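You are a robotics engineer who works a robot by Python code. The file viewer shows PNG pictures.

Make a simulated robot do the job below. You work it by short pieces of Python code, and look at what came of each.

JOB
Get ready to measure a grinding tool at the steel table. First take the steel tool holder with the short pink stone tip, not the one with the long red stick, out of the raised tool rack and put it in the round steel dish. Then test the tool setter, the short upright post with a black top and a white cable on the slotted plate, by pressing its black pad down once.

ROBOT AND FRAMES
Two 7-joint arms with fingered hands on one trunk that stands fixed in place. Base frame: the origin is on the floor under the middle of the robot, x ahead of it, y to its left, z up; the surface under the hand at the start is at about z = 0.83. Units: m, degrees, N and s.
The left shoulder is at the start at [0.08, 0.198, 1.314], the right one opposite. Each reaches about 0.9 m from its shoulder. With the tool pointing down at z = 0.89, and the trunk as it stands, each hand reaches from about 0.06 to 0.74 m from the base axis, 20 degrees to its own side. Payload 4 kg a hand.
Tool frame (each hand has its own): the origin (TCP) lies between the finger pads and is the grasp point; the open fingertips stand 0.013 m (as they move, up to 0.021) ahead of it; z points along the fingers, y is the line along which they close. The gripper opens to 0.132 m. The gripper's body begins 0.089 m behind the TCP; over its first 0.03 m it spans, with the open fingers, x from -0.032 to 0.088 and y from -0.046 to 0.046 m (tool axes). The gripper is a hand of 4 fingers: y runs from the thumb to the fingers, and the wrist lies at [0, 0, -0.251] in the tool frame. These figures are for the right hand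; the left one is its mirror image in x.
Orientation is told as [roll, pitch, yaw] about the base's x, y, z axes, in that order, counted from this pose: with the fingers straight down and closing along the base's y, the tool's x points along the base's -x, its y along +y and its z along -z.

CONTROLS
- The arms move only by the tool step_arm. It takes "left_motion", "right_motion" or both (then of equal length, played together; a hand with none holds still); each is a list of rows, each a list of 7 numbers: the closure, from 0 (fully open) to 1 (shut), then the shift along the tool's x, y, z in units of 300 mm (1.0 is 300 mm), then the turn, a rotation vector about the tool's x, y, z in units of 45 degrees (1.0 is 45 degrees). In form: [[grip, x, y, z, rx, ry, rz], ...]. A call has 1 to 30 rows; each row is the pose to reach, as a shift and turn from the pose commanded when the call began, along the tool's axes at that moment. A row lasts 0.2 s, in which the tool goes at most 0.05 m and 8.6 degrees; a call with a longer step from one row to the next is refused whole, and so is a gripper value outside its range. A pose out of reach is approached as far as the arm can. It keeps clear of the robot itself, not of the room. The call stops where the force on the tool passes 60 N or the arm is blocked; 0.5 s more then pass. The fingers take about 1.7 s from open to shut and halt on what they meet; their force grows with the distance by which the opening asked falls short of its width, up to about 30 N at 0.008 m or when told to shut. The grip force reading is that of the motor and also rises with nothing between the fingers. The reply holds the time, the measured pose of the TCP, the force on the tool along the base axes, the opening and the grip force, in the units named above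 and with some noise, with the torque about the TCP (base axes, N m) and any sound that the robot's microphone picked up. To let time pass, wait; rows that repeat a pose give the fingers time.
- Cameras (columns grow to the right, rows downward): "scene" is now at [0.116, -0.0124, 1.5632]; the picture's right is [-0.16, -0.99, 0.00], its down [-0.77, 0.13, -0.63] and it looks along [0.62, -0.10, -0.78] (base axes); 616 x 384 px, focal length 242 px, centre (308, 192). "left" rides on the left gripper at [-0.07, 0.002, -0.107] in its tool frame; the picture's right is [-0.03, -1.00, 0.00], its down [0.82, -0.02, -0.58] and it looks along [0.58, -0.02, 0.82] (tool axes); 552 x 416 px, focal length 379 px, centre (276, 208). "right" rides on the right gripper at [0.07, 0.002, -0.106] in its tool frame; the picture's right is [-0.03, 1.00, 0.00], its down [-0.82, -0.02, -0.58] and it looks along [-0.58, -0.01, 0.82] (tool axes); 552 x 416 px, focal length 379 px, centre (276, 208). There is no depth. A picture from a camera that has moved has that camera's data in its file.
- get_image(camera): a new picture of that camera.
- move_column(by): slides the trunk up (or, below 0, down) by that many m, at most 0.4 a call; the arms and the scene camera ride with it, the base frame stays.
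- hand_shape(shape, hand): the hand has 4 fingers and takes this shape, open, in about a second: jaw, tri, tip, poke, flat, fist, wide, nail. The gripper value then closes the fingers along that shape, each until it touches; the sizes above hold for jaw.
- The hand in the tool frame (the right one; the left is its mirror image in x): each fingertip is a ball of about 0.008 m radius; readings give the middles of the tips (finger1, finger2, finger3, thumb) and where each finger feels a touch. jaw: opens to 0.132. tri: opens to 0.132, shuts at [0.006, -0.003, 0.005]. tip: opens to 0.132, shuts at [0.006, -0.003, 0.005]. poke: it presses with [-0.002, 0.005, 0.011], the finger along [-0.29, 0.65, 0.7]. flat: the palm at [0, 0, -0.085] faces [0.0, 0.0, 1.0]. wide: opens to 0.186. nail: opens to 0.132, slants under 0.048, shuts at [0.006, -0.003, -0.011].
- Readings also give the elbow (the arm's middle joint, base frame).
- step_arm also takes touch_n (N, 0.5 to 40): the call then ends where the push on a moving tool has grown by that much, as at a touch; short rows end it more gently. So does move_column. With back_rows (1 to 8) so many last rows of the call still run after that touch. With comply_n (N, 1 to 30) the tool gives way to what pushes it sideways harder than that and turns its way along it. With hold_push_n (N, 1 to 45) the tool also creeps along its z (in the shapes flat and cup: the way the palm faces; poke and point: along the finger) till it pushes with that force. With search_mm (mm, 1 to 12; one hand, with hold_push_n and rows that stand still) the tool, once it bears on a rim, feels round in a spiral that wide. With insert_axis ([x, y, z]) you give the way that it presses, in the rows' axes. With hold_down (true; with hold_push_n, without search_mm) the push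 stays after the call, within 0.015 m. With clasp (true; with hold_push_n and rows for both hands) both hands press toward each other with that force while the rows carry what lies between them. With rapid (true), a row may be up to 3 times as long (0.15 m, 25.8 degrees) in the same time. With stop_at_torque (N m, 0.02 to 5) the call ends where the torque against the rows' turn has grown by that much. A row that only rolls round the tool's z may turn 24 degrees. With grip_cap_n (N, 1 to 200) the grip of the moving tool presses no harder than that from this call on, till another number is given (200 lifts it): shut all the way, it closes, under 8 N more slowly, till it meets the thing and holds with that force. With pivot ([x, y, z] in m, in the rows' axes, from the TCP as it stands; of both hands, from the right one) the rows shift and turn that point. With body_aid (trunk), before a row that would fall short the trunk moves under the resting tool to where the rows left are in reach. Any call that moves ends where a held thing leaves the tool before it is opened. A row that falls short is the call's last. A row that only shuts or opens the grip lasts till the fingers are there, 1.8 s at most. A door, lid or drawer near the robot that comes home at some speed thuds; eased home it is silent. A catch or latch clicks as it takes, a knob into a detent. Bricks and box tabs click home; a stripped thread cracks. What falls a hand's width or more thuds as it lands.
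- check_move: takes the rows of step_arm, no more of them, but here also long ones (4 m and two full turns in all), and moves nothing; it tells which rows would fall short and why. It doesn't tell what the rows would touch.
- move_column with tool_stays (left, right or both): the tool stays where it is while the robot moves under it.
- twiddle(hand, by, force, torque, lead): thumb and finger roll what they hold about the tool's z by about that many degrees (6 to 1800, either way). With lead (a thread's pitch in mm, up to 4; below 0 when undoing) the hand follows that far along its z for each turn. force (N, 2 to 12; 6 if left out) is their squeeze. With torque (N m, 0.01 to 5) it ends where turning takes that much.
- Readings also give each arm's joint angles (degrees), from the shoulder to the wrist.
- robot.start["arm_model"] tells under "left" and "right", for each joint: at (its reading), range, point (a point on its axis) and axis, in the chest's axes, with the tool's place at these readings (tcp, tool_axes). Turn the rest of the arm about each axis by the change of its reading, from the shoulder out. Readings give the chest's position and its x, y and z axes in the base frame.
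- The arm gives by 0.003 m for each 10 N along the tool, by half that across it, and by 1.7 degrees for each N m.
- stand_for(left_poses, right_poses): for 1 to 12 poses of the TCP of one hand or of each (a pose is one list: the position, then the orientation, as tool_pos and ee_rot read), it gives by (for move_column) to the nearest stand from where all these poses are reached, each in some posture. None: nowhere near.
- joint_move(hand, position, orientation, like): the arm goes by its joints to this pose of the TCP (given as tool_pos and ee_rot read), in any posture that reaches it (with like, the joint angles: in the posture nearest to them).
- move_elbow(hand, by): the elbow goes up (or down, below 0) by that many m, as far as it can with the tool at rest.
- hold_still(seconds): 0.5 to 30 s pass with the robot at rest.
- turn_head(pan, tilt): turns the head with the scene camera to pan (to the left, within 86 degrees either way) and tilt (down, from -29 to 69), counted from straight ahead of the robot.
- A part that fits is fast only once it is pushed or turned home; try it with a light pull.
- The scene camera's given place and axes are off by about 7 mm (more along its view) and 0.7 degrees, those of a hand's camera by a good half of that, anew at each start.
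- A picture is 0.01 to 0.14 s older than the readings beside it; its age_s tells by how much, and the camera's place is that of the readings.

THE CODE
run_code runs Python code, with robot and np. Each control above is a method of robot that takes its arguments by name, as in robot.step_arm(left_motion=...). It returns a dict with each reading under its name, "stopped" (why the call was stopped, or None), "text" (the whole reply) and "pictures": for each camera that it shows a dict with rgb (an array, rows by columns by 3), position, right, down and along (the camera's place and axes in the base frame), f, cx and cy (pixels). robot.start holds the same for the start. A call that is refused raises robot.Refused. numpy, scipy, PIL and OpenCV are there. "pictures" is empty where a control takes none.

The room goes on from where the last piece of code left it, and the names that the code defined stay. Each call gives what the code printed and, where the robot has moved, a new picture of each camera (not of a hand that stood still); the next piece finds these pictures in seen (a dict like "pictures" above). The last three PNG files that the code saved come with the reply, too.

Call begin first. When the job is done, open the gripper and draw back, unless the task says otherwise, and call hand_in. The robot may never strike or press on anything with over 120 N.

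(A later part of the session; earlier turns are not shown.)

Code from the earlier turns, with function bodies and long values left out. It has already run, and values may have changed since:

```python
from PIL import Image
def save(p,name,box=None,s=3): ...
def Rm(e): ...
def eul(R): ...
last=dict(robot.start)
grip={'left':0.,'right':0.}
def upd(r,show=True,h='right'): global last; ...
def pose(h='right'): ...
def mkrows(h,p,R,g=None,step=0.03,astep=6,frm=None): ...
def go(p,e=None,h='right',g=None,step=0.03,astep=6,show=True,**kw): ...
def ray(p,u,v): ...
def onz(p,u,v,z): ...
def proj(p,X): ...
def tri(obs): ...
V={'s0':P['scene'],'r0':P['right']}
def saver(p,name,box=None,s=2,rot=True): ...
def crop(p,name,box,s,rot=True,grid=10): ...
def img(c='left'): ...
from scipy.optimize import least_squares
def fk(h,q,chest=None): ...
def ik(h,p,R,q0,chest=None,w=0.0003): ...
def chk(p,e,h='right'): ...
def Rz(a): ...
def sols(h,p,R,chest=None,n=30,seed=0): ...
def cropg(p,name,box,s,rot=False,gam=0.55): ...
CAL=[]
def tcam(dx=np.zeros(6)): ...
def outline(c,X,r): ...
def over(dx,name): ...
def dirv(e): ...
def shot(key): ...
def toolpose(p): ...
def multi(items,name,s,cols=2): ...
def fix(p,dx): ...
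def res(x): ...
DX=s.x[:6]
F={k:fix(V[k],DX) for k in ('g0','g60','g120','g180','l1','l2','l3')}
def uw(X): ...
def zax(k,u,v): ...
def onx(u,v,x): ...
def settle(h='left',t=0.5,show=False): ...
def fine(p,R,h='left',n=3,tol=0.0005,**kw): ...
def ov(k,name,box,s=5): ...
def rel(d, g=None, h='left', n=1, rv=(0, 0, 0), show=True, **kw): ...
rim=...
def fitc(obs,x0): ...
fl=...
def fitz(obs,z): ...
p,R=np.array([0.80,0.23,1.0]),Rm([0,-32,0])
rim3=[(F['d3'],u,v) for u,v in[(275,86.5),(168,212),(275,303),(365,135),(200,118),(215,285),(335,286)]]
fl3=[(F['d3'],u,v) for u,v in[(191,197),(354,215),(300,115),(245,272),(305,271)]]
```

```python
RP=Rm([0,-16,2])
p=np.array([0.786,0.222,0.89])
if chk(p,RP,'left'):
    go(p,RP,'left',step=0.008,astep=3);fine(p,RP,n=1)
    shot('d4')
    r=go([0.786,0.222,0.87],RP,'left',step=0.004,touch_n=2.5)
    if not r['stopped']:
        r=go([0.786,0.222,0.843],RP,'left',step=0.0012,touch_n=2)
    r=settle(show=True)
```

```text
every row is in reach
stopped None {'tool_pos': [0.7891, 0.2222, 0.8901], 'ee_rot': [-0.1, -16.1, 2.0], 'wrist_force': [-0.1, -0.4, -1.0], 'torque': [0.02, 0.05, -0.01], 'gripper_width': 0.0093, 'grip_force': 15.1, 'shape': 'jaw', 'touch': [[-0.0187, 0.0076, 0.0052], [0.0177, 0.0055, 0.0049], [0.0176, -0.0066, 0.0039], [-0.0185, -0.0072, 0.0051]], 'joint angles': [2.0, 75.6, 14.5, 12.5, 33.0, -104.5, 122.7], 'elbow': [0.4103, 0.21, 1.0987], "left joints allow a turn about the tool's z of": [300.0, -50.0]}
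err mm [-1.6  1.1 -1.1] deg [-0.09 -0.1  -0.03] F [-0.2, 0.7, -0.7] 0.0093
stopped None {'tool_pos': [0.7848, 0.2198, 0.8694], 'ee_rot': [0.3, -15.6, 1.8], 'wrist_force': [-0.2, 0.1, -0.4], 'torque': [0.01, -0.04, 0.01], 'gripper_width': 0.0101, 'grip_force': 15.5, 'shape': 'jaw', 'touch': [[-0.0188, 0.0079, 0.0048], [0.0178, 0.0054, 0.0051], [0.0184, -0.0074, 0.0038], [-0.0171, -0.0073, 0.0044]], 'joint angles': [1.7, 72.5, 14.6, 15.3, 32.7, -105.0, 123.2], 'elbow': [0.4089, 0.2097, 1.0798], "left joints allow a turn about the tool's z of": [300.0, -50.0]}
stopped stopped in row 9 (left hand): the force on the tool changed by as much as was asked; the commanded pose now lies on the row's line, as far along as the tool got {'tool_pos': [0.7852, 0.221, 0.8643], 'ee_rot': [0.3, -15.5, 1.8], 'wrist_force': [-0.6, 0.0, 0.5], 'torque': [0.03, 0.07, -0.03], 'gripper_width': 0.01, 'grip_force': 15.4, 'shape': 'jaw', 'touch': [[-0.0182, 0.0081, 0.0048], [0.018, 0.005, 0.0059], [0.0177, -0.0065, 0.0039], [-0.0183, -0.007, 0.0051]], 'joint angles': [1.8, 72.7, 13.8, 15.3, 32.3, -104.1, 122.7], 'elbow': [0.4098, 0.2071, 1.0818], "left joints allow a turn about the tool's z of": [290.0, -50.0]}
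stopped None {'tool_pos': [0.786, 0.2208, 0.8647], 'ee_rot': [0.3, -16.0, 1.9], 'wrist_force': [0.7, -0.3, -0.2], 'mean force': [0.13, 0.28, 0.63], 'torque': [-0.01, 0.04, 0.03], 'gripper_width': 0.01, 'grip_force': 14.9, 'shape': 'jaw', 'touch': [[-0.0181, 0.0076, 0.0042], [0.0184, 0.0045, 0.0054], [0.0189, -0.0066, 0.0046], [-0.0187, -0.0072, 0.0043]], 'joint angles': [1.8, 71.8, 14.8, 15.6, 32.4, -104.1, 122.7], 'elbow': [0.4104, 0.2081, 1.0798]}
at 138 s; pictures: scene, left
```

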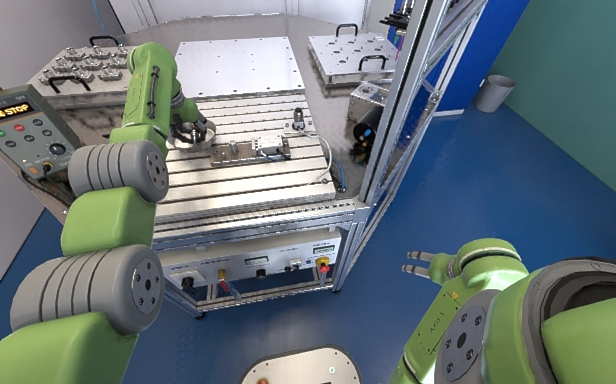

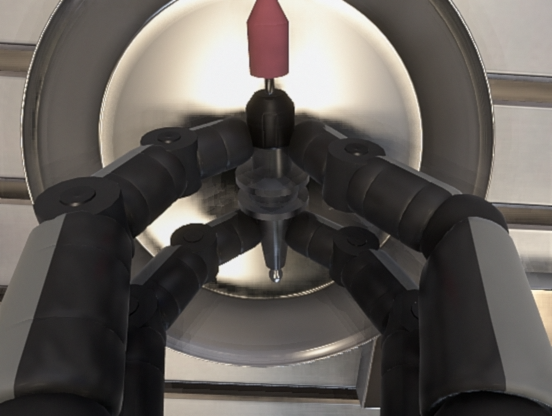

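```python
print(settle(t=1.5)['left_mean force'])
r=rel([0,0,-0.0007],n=2,touch_n=4,show=False);print(r['stopped'])
r=settle(t=1.5,show=True)
shot('d5');cropg(V['d5'],'a.png',(170,130,380,380),4)
```

```text
[-0.14, -0.11, 0.21]
None
stopped None {'tool_pos': [0.7855, 0.2211, 0.8645], 'ee_rot': [0.3, -16.0, 1.9], 'wrist_force': [0.8, -0.1, 2.6], 'mean force': [0.92, -0.27, 2.11], 'torque': [0.05, 0.06, -0.01], 'gripper_width': 0.01, 'grip_force': 14.4, 'shape': 'jaw', 'touch': [[-0.0192, 0.0074, 0.0049], [0.0183, 0.0051, 0.0074], [0.018, -0.0067, 0.0039], [-0.0178, -0.0074, 0.0049]], 'joint angles': [1.9, 71.5, 15.0, 15.7, 32.5, -104.2, 122.7], 'elbow': [0.4077, 0.209, 1.0784]}
at 142 s; pictures: scene, a.png
```

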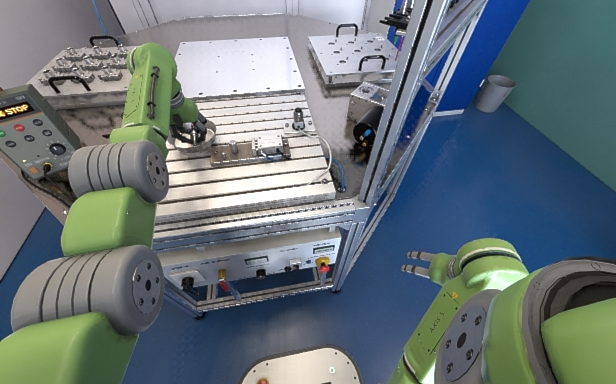

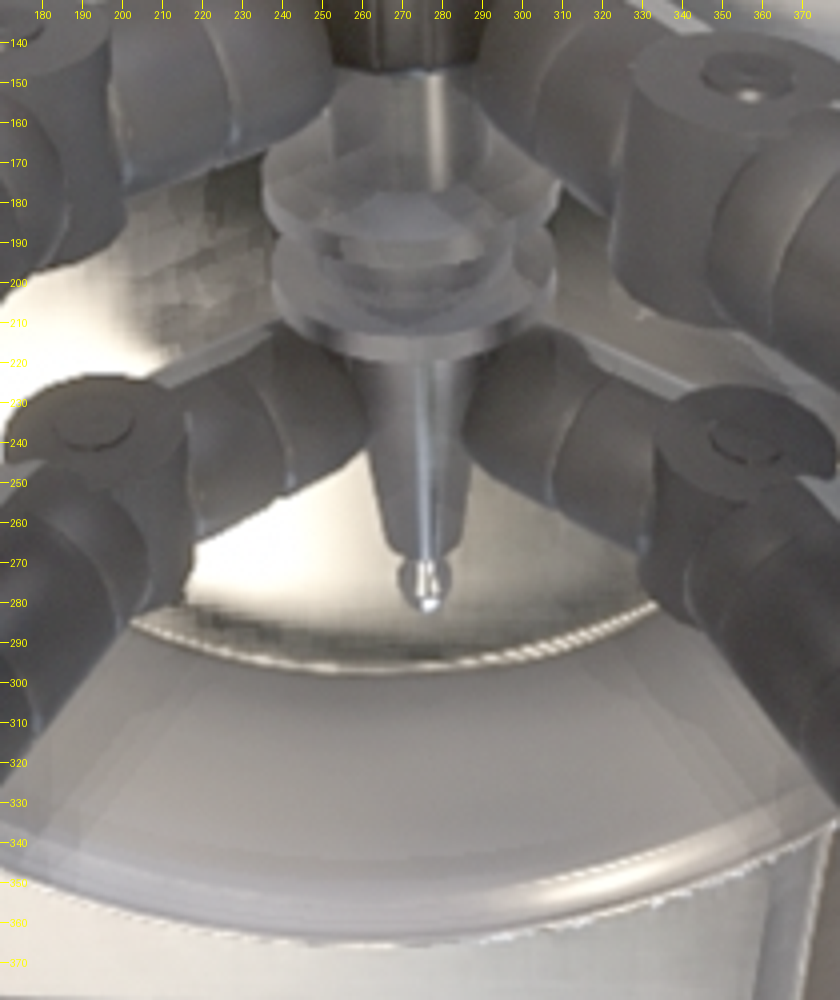

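```python
rel([0,0,0.0008],show=False)
rows=[[float(g),0,0,0,0,0,0] for g in np.linspace(0.93,0.76,10)]
r=upd(robot.step_arm(left_motion=rows),h='left');grip['left']=0.76
r=settle(t=1.0,show=True)
shot('d6')
r=rel([0,0,0.03],n=8,touch_n=4)
r=rel([-0.005,0,0.05],n=4)
r=rel([0,0,0],g=0.0,show=False)
settle(t=2)
shot('d7')
Image.fromarray(np.hstack([V['d6']['rgb'],V['d7']['rgb']]).astype(np.uint8)).save('a.png')
```

```text
stopped None {'tool_pos': [0.787, 0.221, 0.8643], 'ee_rot': [0.2, -16.1, 1.9], 'wrist_force': [0.4, -0.4, 0.0], 'mean force': [0.05, -0.09, 0.31], 'torque': [-0.04, 0.01, -0.05], 'gripper_width': 0.0325, 'grip_force': 0.0, 'shape': 'jaw', 'touch': [None, None, [0.0231, -0.025, 0.0136], None], 'joint angles': [1.9, 71.7, 14.8, 15.6, 32.4, -104.1, 122.6], 'elbow': [0.4098, 0.209, 1.0789], "left joints allow a turn about the tool's z of": [290.0, -50.0]}
stopped None {'tool_pos': [0.7869, 0.2206, 0.8648], 'ee_rot': [0.2, -16.0, 2.0], 'wrist_force': [-0.3, 0.0, 1.6], 'mean force': [0.08, 0.08, 1.17], 'torque': [-0.05, 0.02, 0.0], 'gripper_width': 0.0323, 'grip_force': 0.1, 'shape': 'jaw', 'touch': [None, None, [0.0226, -0.0244, 0.0151], None], 'joint angles': [1.9, 71.8, 14.7, 15.6, 32.5, -104.1, 122.6], 'elbow': [0.4065, 0.2088, 1.0819]}
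stopped None {'tool_pos': [0.7854, 0.221, 0.8939], 'ee_rot': [0.2, -16.1, 2.0], 'wrist_force': [-0.5, 0.5, 0.3], 'torque': [0.02, 0.03, -0.02], 'gripper_width': 0.032, 'grip_force': 0.1, 'shape': 'jaw', 'joint angles': [1.8, 74.3, 13.8, 17.7, 34.8, -109.0, 125.1], 'elbow': [0.4122, 0.2066, 1.0892], "left joints allow a turn about the tool's z of": [300.0, -50.0]}
stopped None {'tool_pos': [0.7818, 0.2213, 0.9438], 'ee_rot': [0.2, -16.1, 1.9], 'wrist_force': [-0.6, -0.8, -0.6], 'torque': [-0.03, 0.0, -0.04], 'gripper_width': 0.032, 'grip_force': 0.0, 'shape': 'jaw', 'joint angles': [1.9, 79.5, 15.2, 13.9, 36.9, -113.1, 127.1], 'elbow': [0.4093, 0.2102, 1.1213], "left joints allow a turn about the tool's z of": [300.0, -40.0]}
at 154 s; pictures: scene, left, a.png
```

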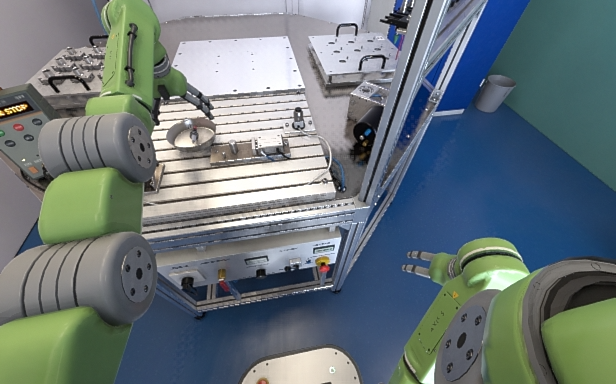

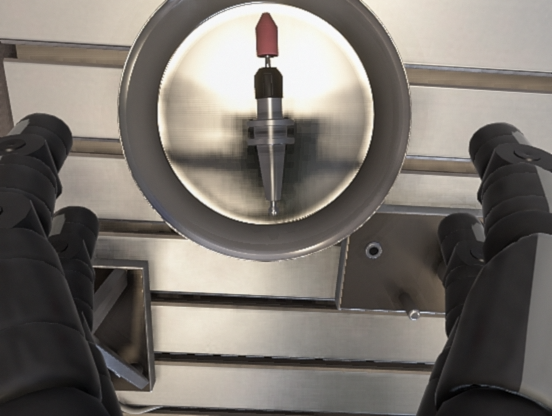

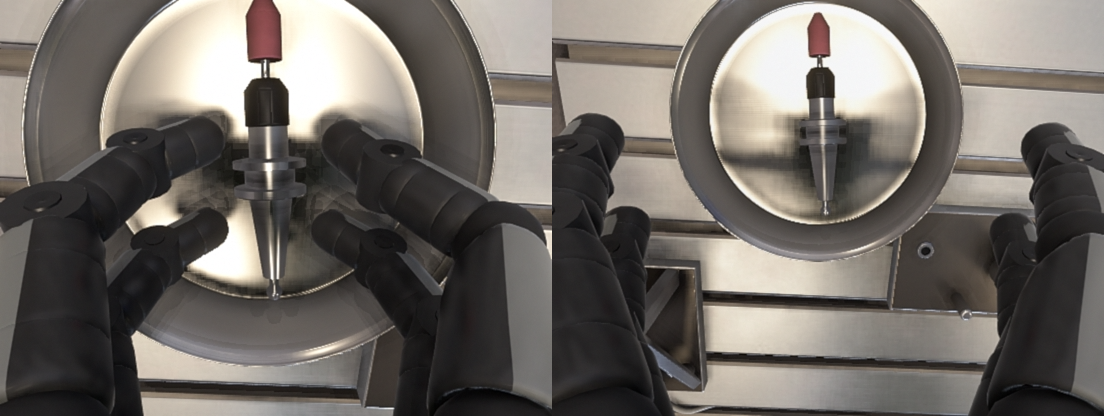

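```python
for i,(p,e) in enumerate([([0.78,0.20,1.02],[0,-35,0]),([0.80,0.02,1.02],[0,-52,-20]),([0.80,-0.10,1.0],[0,-52,-25])]):
    if not chk(p,e,'left'): break
    go(p,e,'left',step=0.02,astep=5)
    if i>0: shot('t%d'%i);F['t%d'%i]=fix(V['t%d'%i],DX)
S=np.array([0.8174,-0.1145,0.9047])
for k in ('t1','t2'):
    u,v=proj(F[k],S).astype(int);print(k,u,v)
    cropg(V[k],k+'.png',(max(u-60,0),max(v-50,0),min(u+60,552),min(v+80,416)),7,False,0.7)
```

```text
every row is in reach
stopped None {'tool_pos': [0.7775, 0.2006, 1.0214], 'ee_rot': [0.1, -34.9, 0.0], 'wrist_force': [0.0, 0.7, 0.0], 'torque': [-0.02, 0.0, 0.05], 'gripper_width': 0.132, 'grip_force': 0.0, 'shape': 'jaw', 'joint angles': [0.2, 53.2, 44.6, 32.5, 39.4, -117.3, 129.3], 'elbow': [0.3757, 0.199, 1.0589], "left joints allow a turn about the tool's z of": [310.0, -50.0]}
every row is in reach
stopped None {'tool_pos': [0.8009, 0.0192, 1.0191], 'ee_rot': [0.0, -51.8, -19.9], 'wrist_force': [-0.5, -1.0, 0.4], 'torque': [0.04, -0.02, 0.02], 'gripper_width': 0.132, 'grip_force': 0.0, 'shape': 'jaw', 'joint angles': [-11.7, 44.7, 42.2, 43.3, 34.7, -94.0, 111.8], 'elbow': [0.364, 0.1404, 1.0077], "left joints allow a turn about the tool's z of": [290.0, -60.0]}
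every row is in reach
stopped None {'tool_pos': [0.7998, -0.1003, 1.0005], 'ee_rot': [-0.1, -52.2, -24.8], 'wrist_force': [0.2, -0.3, 1.3], 'torque': [-0.01, -0.02, -0.01], 'gripper_width': 0.132, 'grip_force': 0.0, 'shape': 'jaw', 'joint angles': [-21.6, 52.6, 32.3, 38.7, 27.3, -84.7, 111.7], 'elbow': [0.3662, 0.084, 1.0162], "left joints allow a turn about the tool's z of": [280.0, -60.0]}
t1 440 170
t2 275 211
at 161 s; pictures: scene, left, t1.png, t2.png
```

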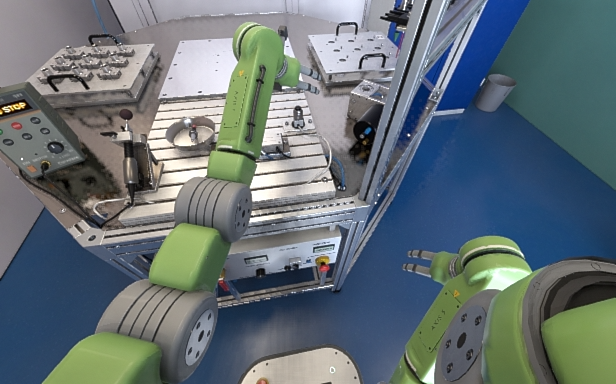

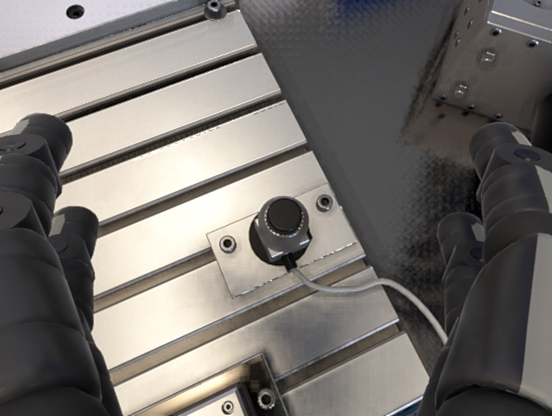

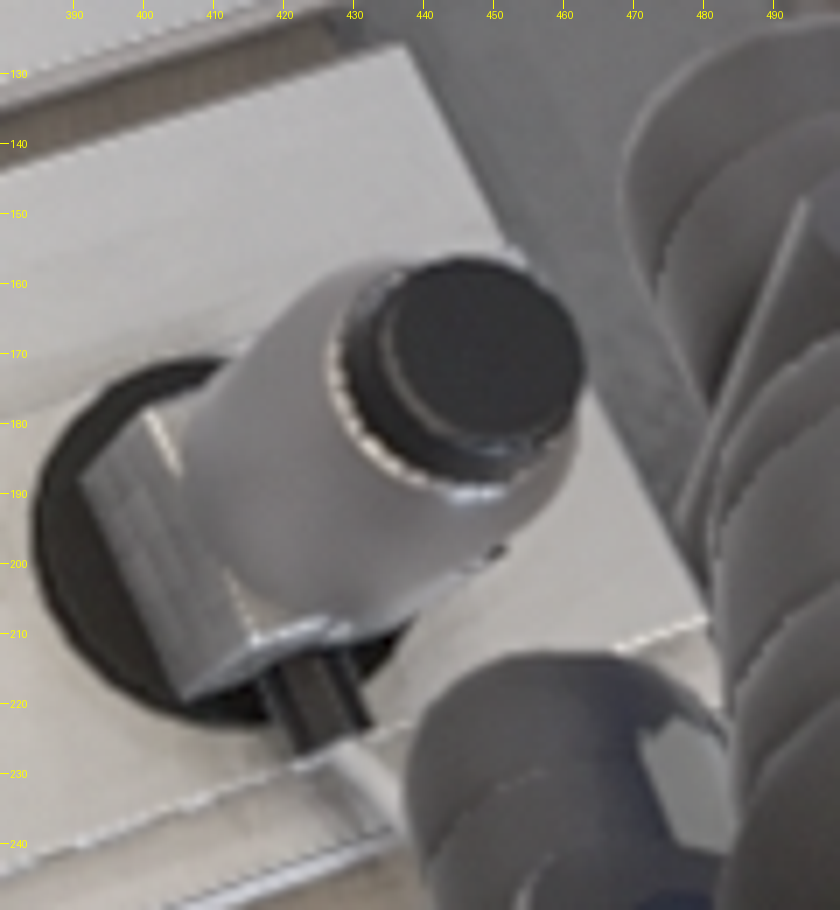

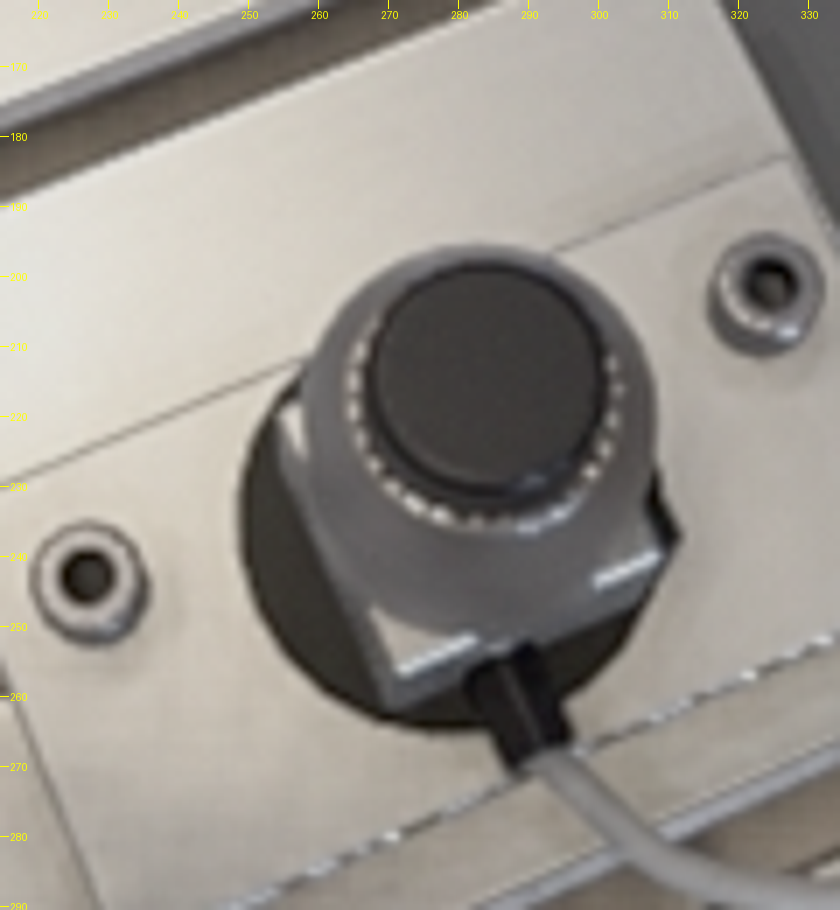

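```python
S,e=tri([(F['t1'],448.7,169),(F['t2'],284,213.7),(fix(CAL[0][0],DX),384.5,327)]);print(S,e)
S,e=tri([(F['t1'],448.7,169),(F['t2'],284,213.7)]);print(S,e)
RK=Rm([0,-48,-23])@Rz(-45)
print('finger dir',RK@np.array([0.29,0.65,0.7]))
r=upd(robot.hand_shape(shape='poke',hand='left'),False);grip['left']=0.0
r=settle(t=1.5);print(r['left_fingertips'])
tip=np.array(r['left_fingertips'][3])
hov=S+[0,0,0.008+0.025]-RK@tip
if chk(hov+[0,0,0.03],RK,'left'):
    go(hov+[0,0,0.03],RK,'left',step=0.015,astep=5)
    go(hov,RK,'left',step=0.005,touch_n=3);fine(hov,RK,n=2)
chk(hov-[0,0,0.04],RK,'left')
r=settle(t=1.0);print(r['left_fingertips'])
shot('k1');F['k1']=fix(V['k1'],DX)
print(proj(F['k1'],S))
```

```text
[ 0.8148 -0.1177  0.9088] [array([-0.1,  1.5]), array([-1.1, -2.1]), array([0.6, 0.2])]
[ 0.8145 -0.1178  0.9092] [array([0.5, 1.6]), array([-0.7, -1.9])]
finger dir [ 0.1689  0.2048 -0.9623]
[[-0.0173, 0.0112, -0.0331], [0.0176, 0.0115, -0.0329], [0.0183, -0.0104, -0.033], [0.0001, -0.0002, 0.0065]]
every row is in reach
stopped None {'tool_pos': [0.8115, -0.1158, 0.9769], 'ee_rot': [-38.0, -31.4, 33.2], 'wrist_force': [-0.1, 0.4, -0.4], 'torque': [-0.03, 0.01, 0.0], 'gripper_width': 0.0, 'grip_force': 0.2, 'shape': 'poke', 'joint angles': [-23.2, 61.6, 27.2, 26.5, 22.6, -79.7, 157.9], 'elbow': [0.3704, 0.0735, 1.0513], "left joints allow a turn about the tool's z of": [330.0, -10.0]}
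stopped None {'tool_pos': [0.8104, -0.1161, 0.9466], 'ee_rot': [-38.1, -31.8, 33.2], 'wrist_force': [-0.1, 0.0, -0.6], 'torque': [0.0, -0.03, 0.02], 'gripper_width': 0.0, 'grip_force': 0.0, 'shape': 'poke', 'joint angles': [-23.2, 56.7, 28.0, 28.7, 21.5, -77.0, 156.9], 'elbow': [0.3636, 0.0761, 1.0301], "left joints allow a turn about the tool's z of": [330.0, -10.0]}
err mm [-0.6  0.9 -0.5] deg [ 0.09 -0.06  0.01] F [-1.0, -0.5, 0.8] 0.0
every row is in reach
[[-0.0173, 0.0112, -0.0331], [0.0176, 0.0115, -0.0329], [0.0183, -0.0104, -0.033], [0.0001, -0.0002, 0.0065]]
[235.9848 190.0266]
at 172 s; pictures: scene, left
```

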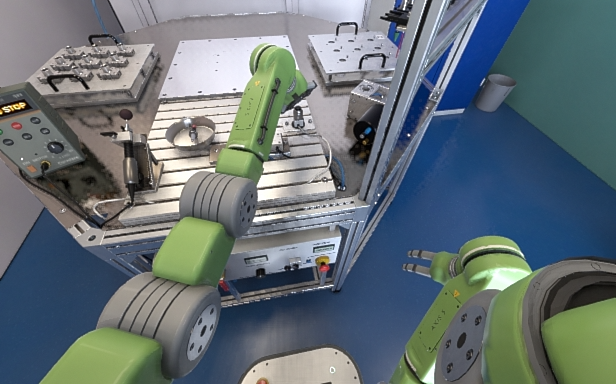

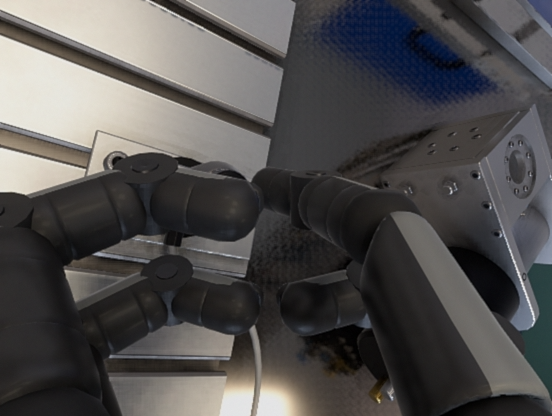

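```python
V['sa']=img('scene')
def tipw(r=None):
    t,R=pose('left');return t+R@np.array(last['left_fingertips'][3])
print('tip',tipw(),'pad',S)
r=rel([0,0,-0.018],n=6,touch_n=3,show=False);print(r['stopped']);settle();print('tip',tipw(),last['left_mean force'])
V['sb']=img('scene')
if not r['stopped']:
    r=rel([0,0,-0.021],n=21,touch_n=8,show=False);print(r['text'][:900]);print([l for l in r['text'].split('\n') if 'sound' in l or 'hear' in l])
r=settle(show=True);print('tip',tipw(),'travel',S[2]+0.008-tipw()[2],r['left_fingertips'])
V['sc']=img('scene')
multi([(k,(275,85,325,140)) for k in('sa','sb','sc')],'a.png',8)
```

```text
tip [ 0.8139 -0.1169  0.9416] pad [ 0.8145 -0.1178  0.9092]
None
tip [ 0.8139 -0.1169  0.9238] [0.38, 0.08, 0.19]
time_s: 179.1
left_tool_pos: [0.8098, -0.1147, 0.9124]
left_ee_rot: [-38.9, -32.0, 33.6]
left_wrist_force: [0.1, -1.4, 1.8]
left_torque: [-0.02, -0.01, 0.01]
left_gripper_width: 0.0
left_grip_force: 0.0
left_shape: poke
left_fingertips: [[-0.0173, 0.0112, -0.0331], [0.0176, 0.0115, -0.0329], [0.0183, -0.0104, -0.033], [-0.0003, -0.0006, 0.0052]]
left_touch: [-, -, -, [0.0085, 0.0001, 0.0121]]
left_joint angles: [-23.1, 52.7, 27.9, 30.4, 20.3, -73.2, 155.7]
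left_elbow: [0.3618, 0.0802, 1.0027]
right_tool_pos: [0.2691, -0.3805, 0.7535]
right_ee_rot: [-0.4, -20.0, -39.9]
right_wrist_force: [0.2, -0.2, -0.1]
right_torque: [0.04, 0.0, 0.04]
right_gripper_width: 0.1318
right_grip_force: 0.1
right_shape: jaw
right_fingertips: [[0.0178, 0.074, 0.0047], [-0.018, 0.0739, 0.0053], [-0.0177, -0.0748, 0.0048], [0.0174, -0.0741, 0.0054]]
right_joint angles: [45.8, -38.5, 39.7, 134.2, 116.1, 154.8, 19.
['heard: click']
stopped None {'tool_pos': [0.8096, -0.1146, 0.9124], 'ee_rot': [-38.5, -31.7, 33.0], 'wrist_force': [-0.3, -0.6, 2.3], 'mean force': [0.33, -0.83, 2.83], 'torque': [-0.05, 0.01, 0.0], 'gripper_width': 0.0, 'grip_force': 0.1, 'shape': 'poke', 'touch': [None, None, None, [0.0087, 0.0011, 0.0115]], 'joint angles': [-22.9, 53.3, 27.7, 29.9, 21.2, -73.6, 155.1], 'elbow': [0.3613, 0.0764, 1.0064]}
tip [ 0.8127 -0.1156  0.9085] travel 0.008661625526647732 [[-0.0173, 0.0112, -0.0331], [0.0176, 0.0115, -0.0329], [0.0183, -0.0104, -0.033], [0.0003, 0.0007, 0.005]]
at 180 s; pictures: scene, left, t.png, a.png
```

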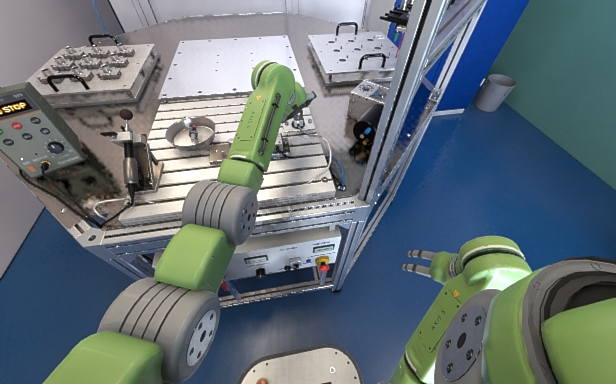

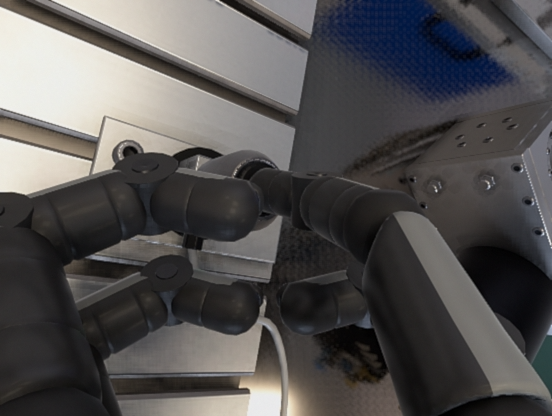

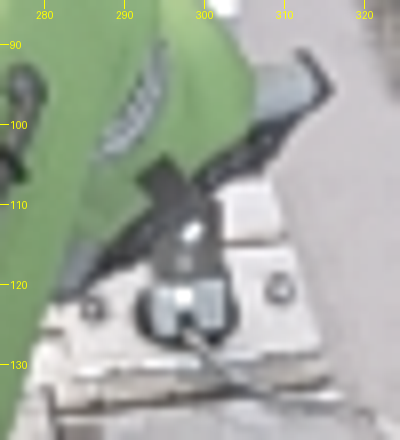

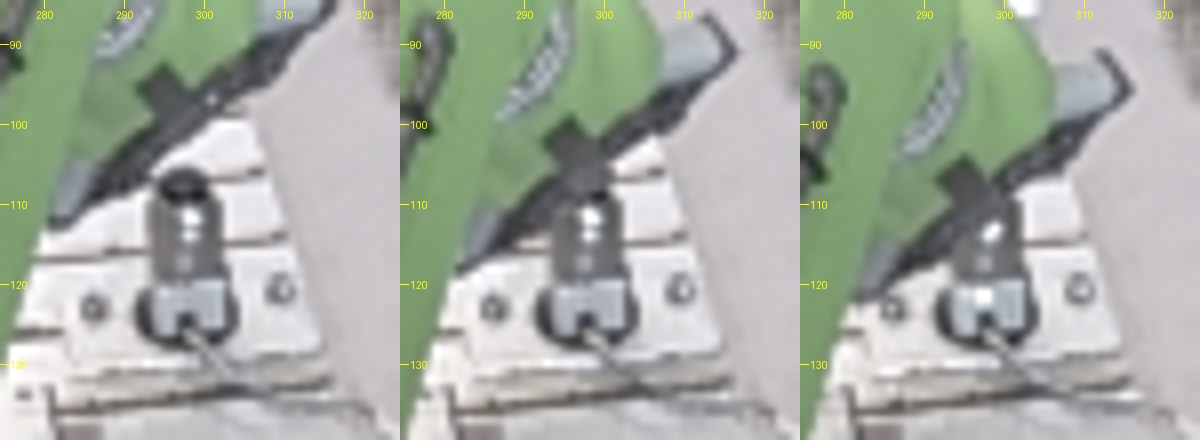

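```python
r=rel([0,0,0.06],n=8,show=False);print(r['stopped'],[l for l in r['text'].split('\n') if 'hear' in l])
p,e=[0.80,-0.08,1.02],[0,-55,-25]
if chk(p,e,'left'): go(p,e,'left',step=0.015,astep=5)
r=upd(robot.hand_shape(shape='jaw',hand='left'),False);grip['left']=0
settle(t=1.5)
p,e=[0.80,0.02,1.02],[0,-52,-20]
if chk(p,e,'left'): go(p,e,'left',step=0.02,astep=5)
shot('t3');V['sd']=img('scene')
multi([('t1',(380,120,500,250)),('t3',(380,120,500,250))],'a.png',5)
multi([(k,(275,85,325,140)) for k in('sa','sc','sd')],'b.png',8)
```

```text
None []
every row is in reach
stopped None {'tool_pos': [0.7988, -0.0813, 1.0192], 'ee_rot': [0.2, -54.9, -25.0], 'wrist_force': [-0.3, 0.1, 0.1], 'torque': [-0.04, -0.02, 0.0], 'gripper_width': 0.0, 'grip_force': 0.0, 'shape': 'poke', 'joint angles': [-19.8, 48.9, 38.2, 39.2, 28.7, -84.6, 110.1], 'elbow': [0.357, 0.0953, 1.0156], "left joints allow a turn about the tool's z of": [280.0, -60.0]}
every row is in reach
stopped None {'tool_pos': [0.8004, 0.0215, 1.0223], 'ee_rot': [-0.1, -52.4, -19.9], 'wrist_force': [0.4, 0.6, 1.2], 'torque': [-0.02, -0.01, -0.02], 'gripper_width': 0.1315, 'grip_force': 0.1, 'shape': 'jaw', 'joint angles': [-11.4, 43.8, 45.2, 40.8, 34.7, -92.9, 111.1], 'elbow': [0.3606, 0.1405, 1.01], "left joints allow a turn about the tool's z of": [280.0, -60.0]}
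at 189 s; pictures: scene, left, a.png, t.png, b.png
```

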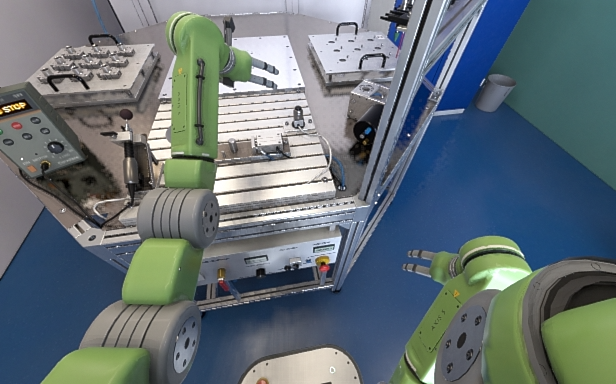

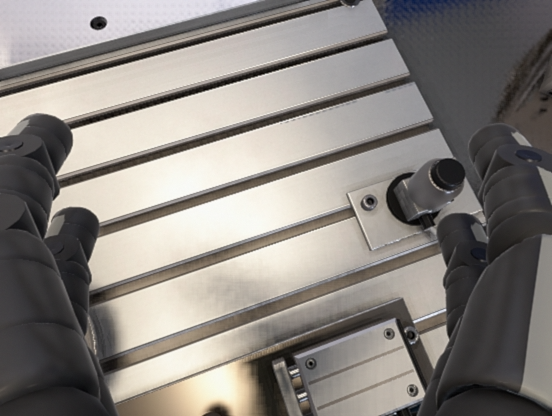

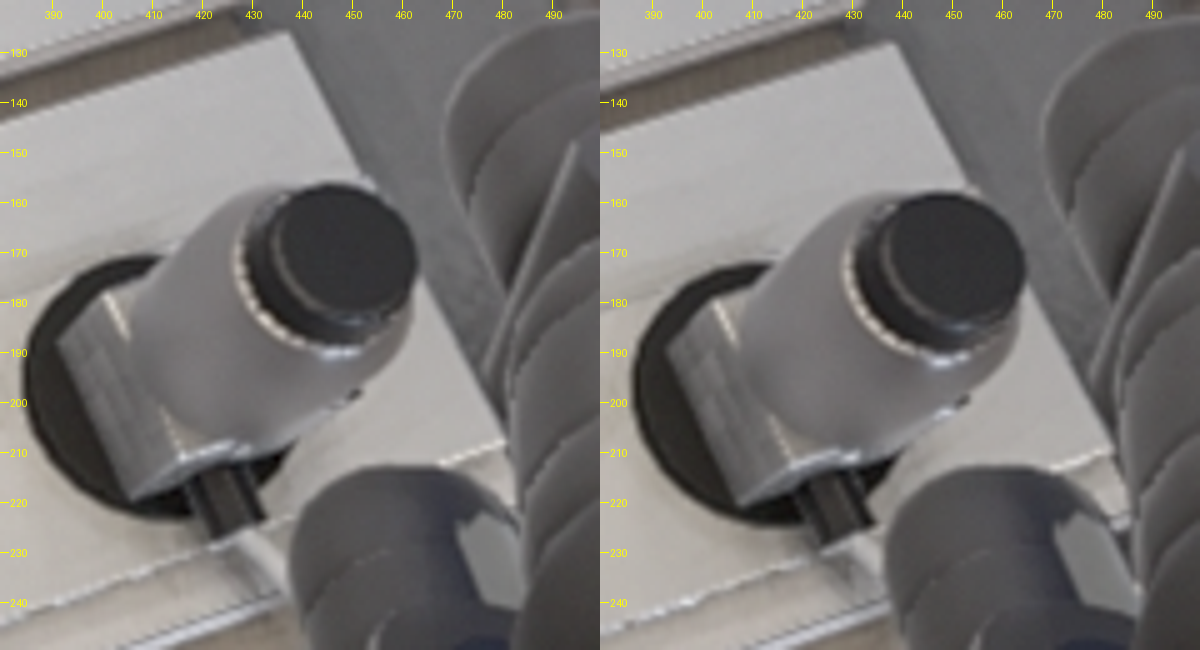

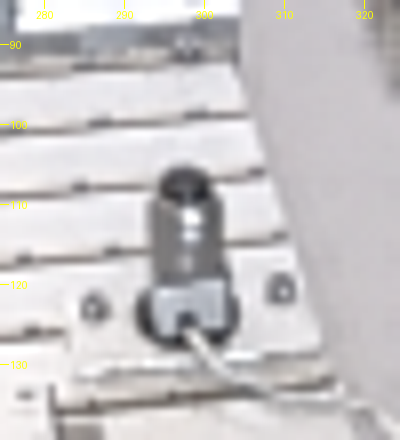

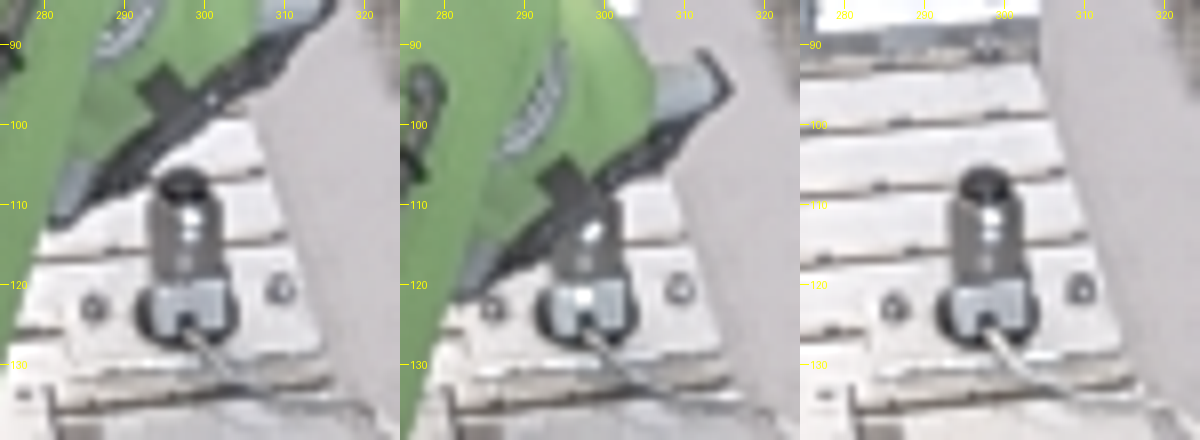

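```python
upd(robot.move_column(by=0.2),h='left')
p,e=[0.72,-0.05,1.22],[0,-88,-60]
if chk(p,e,'left'): go(p,e,'left')
shot('e1')
p,e=[0.74,0.21,1.13],[0,-40,0]
if chk(p,e,'left'): go(p,e,'left')
settle(t=2,show=True);shot('e2')
Image.fromarray(np.hstack([V['e1']['rgb'],V['e2']['rgb']]).astype(np.uint8)).resize((1656,624),Image.LANCZOS).save('a.png')
```

```text
stopped the arm was blocked (arm near the robot's body); the commanded pose is now the measured one {'tool_pos': [0.8003, 0.0214, 1.0223], 'ee_rot': [0.0, -52.4, -19.9], 'wrist_force': [-0.2, -0.2, -0.5], 'torque': [0.01, 0.03, 0.03], 'gripper_width': 0.1315, 'grip_force': 0.1, 'shape': 'jaw', 'joint angles': [-11.4, 43.8, 45.2, 40.8, 34.6, -92.9, 111.1], 'elbow': [0.3606, 0.1405, 1.01]}
every row is in reach
stopped None {'tool_pos': [0.7229, -0.0487, 1.2181], 'ee_rot': [-7.7, -87.9, -52.3], 'wrist_force': [-0.3, 0.0, 0.4], 'torque': [0.01, -0.01, -0.01], 'gripper_width': 0.1315, 'grip_force': 0.0, 'shape': 'jaw', 'joint angles': [-3.2, 46.0, 46.1, 46.4, 86.7, -83.4, 78.2], 'elbow': [0.3658, 0.1799, 1.024], "left joints allow a turn about the tool's z of": [260.0, -110.0]}
every row is in reach
stopped None {'tool_pos': [0.7369, 0.209, 1.1325], 'ee_rot': [-0.2, -40.1, -0.1], 'wrist_force': [-0.8, 0.2, 0.6], 'torque': [0.0, 0.0, -0.01], 'gripper_width': 0.1315, 'grip_force': 0.0, 'shape': 'jaw', 'joint angles': [1.4, 56.0, 59.5, 26.3, 46.2, -127.0, 134.2], 'elbow': [0.3554, 0.2045, 1.1078], "left joints allow a turn about the tool's z of": [330.0, -40.0]}
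stopped None {'tool_pos': [0.7369, 0.209, 1.1326], 'ee_rot': [-0.2, -40.1, -0.1], 'wrist_force': [0.8, -0.5, 0.0], 'mean force': [0.07, 0.19, 0.01], 'torque': [-0.02, 0.03, -0.02], 'gripper_width': 0.1315, 'grip_force': 0.2, 'shape': 'jaw', 'joint angles': [1.4, 56.0, 59.5, 26.3, 46.2, -127.0, 134.2], 'elbow': [0.3554, 0.2045, 1.1078]}
at 198 s; pictures: scene, left, a.png
```

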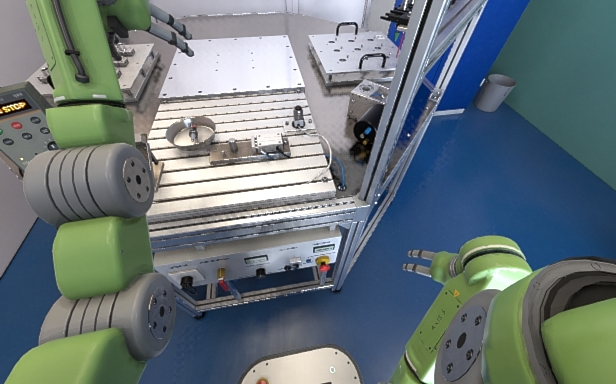

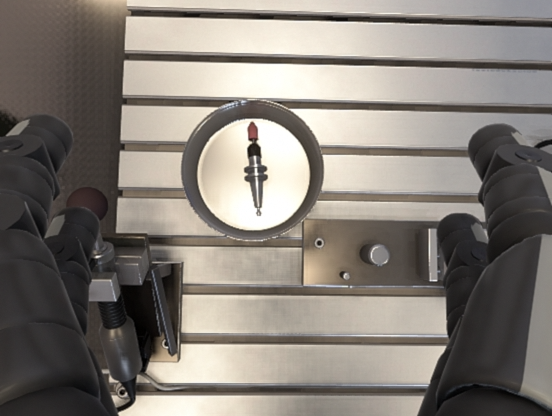

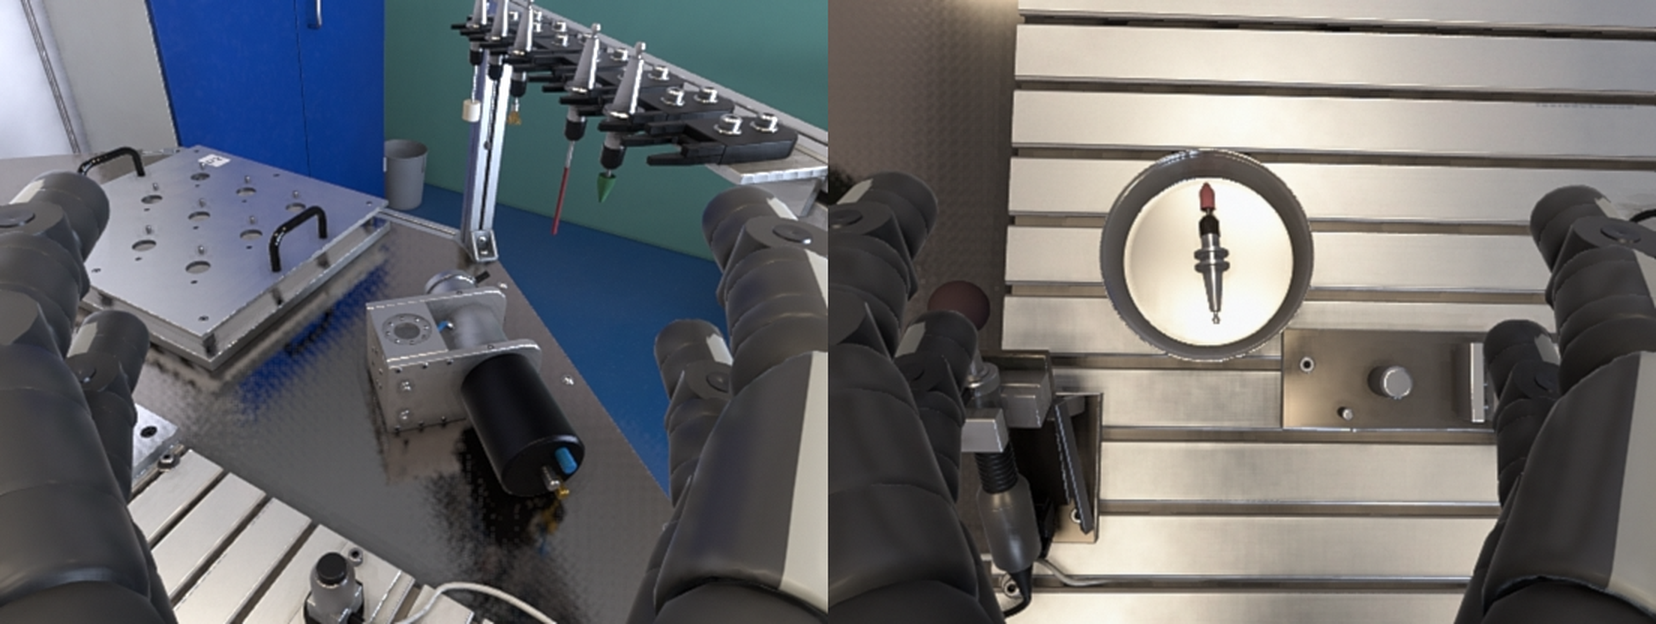

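```python
r=settle('right',t=1,show=True);print(r['chest position'])
p,e=[0.32,-0.44,0.80],[0,-25,-45]
if chk(p,e,'right'): go(p,e,'right',step=0.01,astep=3)
r=settle('right',t=1,show=True)
r=upd(robot.move_column(by=0.1),h='right');print(r['chest position'],r['left_tool_pos'])
```

```text
stopped None {'tool_pos': [0.2691, -0.3798, 0.7538], 'ee_rot': [-0.4, -20.0, -39.8], 'wrist_force': [0.8, 0.7, -0.1], 'mean force': [0.33, 0.0, 0.27], 'torque': [0.0, 0.02, -0.03], 'gripper_width': 0.1318, 'grip_force': 0.1, 'shape': 'jaw', 'joint angles': [45.9, -38.6, 39.9, 134.2, 116.0, 155.0, 19.1], 'elbow': [0.0363, -0.1533, 0.7983]}
[0.0025, -0.0006, 1.097]
every row is in reach
stopped None {'tool_pos': [0.3198, -0.44, 0.801], 'ee_rot': [0.0, -25.1, -44.9], 'wrist_force': [0.0, -0.4, 0.1], 'torque': [0.03, 0.02, -0.01], 'gripper_width': 0.1318, 'grip_force': 0.1, 'shape': 'jaw', 'joint angles': [45.8, -30.9, 49.8, 119.6, 119.0, 149.5, 28.0], 'elbow': [0.0815, -0.1977, 0.8268], "right joints allow a turn about the tool's z of": [150.0, 0.0]}
stopped None {'tool_pos': [0.3198, -0.44, 0.8009], 'ee_rot': [-0.1, -25.0, -45.0], 'wrist_force': [0.1, 0.8, 0.3], 'mean force': [-0.27, 0.19, -0.07], 'torque': [0.04, -0.01, 0.01], 'gripper_width': 0.1318, 'grip_force': 0.0, 'shape': 'jaw', 'joint angles': [45.8, -30.9, 49.9, 119.5, 119.0, 149.5, 28.0], 'elbow': [0.0815, -0.1977, 0.8268]}
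stopped None {'tool_pos': [0.3182, -0.4397, 0.8997], 'ee_rot': [-0.1, -25.0, -45.0], 'wrist_force': [-0.3, 0.6, -0.4], 'torque': [0.0, 0.0, -0.02], 'gripper_width': 0.1318, 'grip_force': 0.1, 'shape': 'jaw', 'joint angles': [45.8, -32.0, 51.8, 118.5, 119.2, 149.2, 28.2], 'elbow': [0.0807, -0.2011, 0.9236]}
[0.003, -0.0, 1.2134] [0.7376, 0.2082, 1.2324]
at 205 s; pictures: scene, right, left
```

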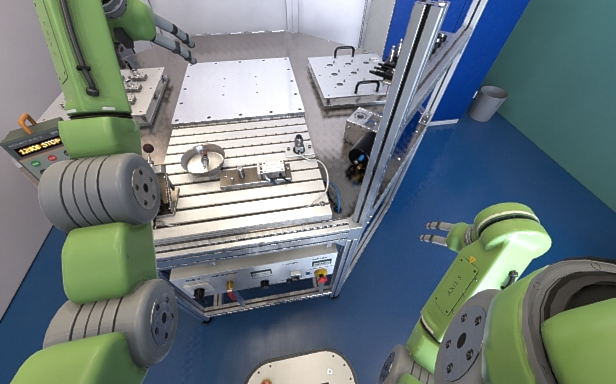

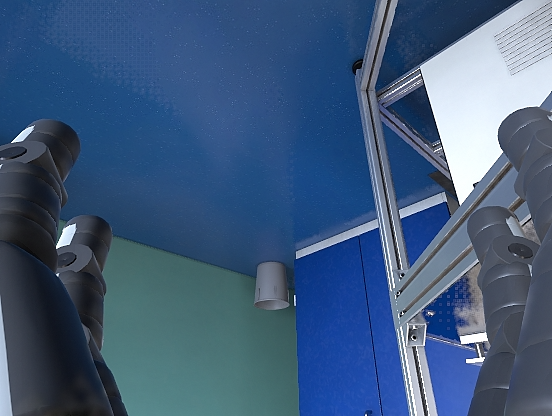

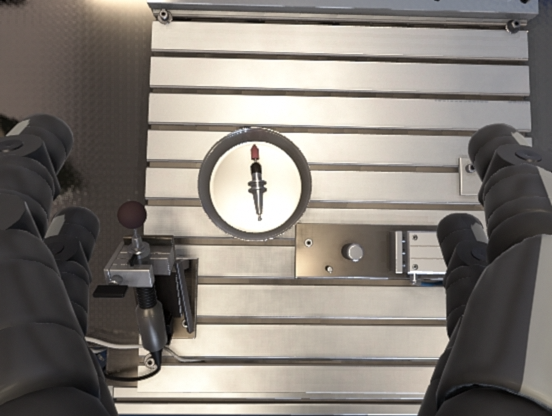

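Request:
hand_in()

```text
Handed in.
```

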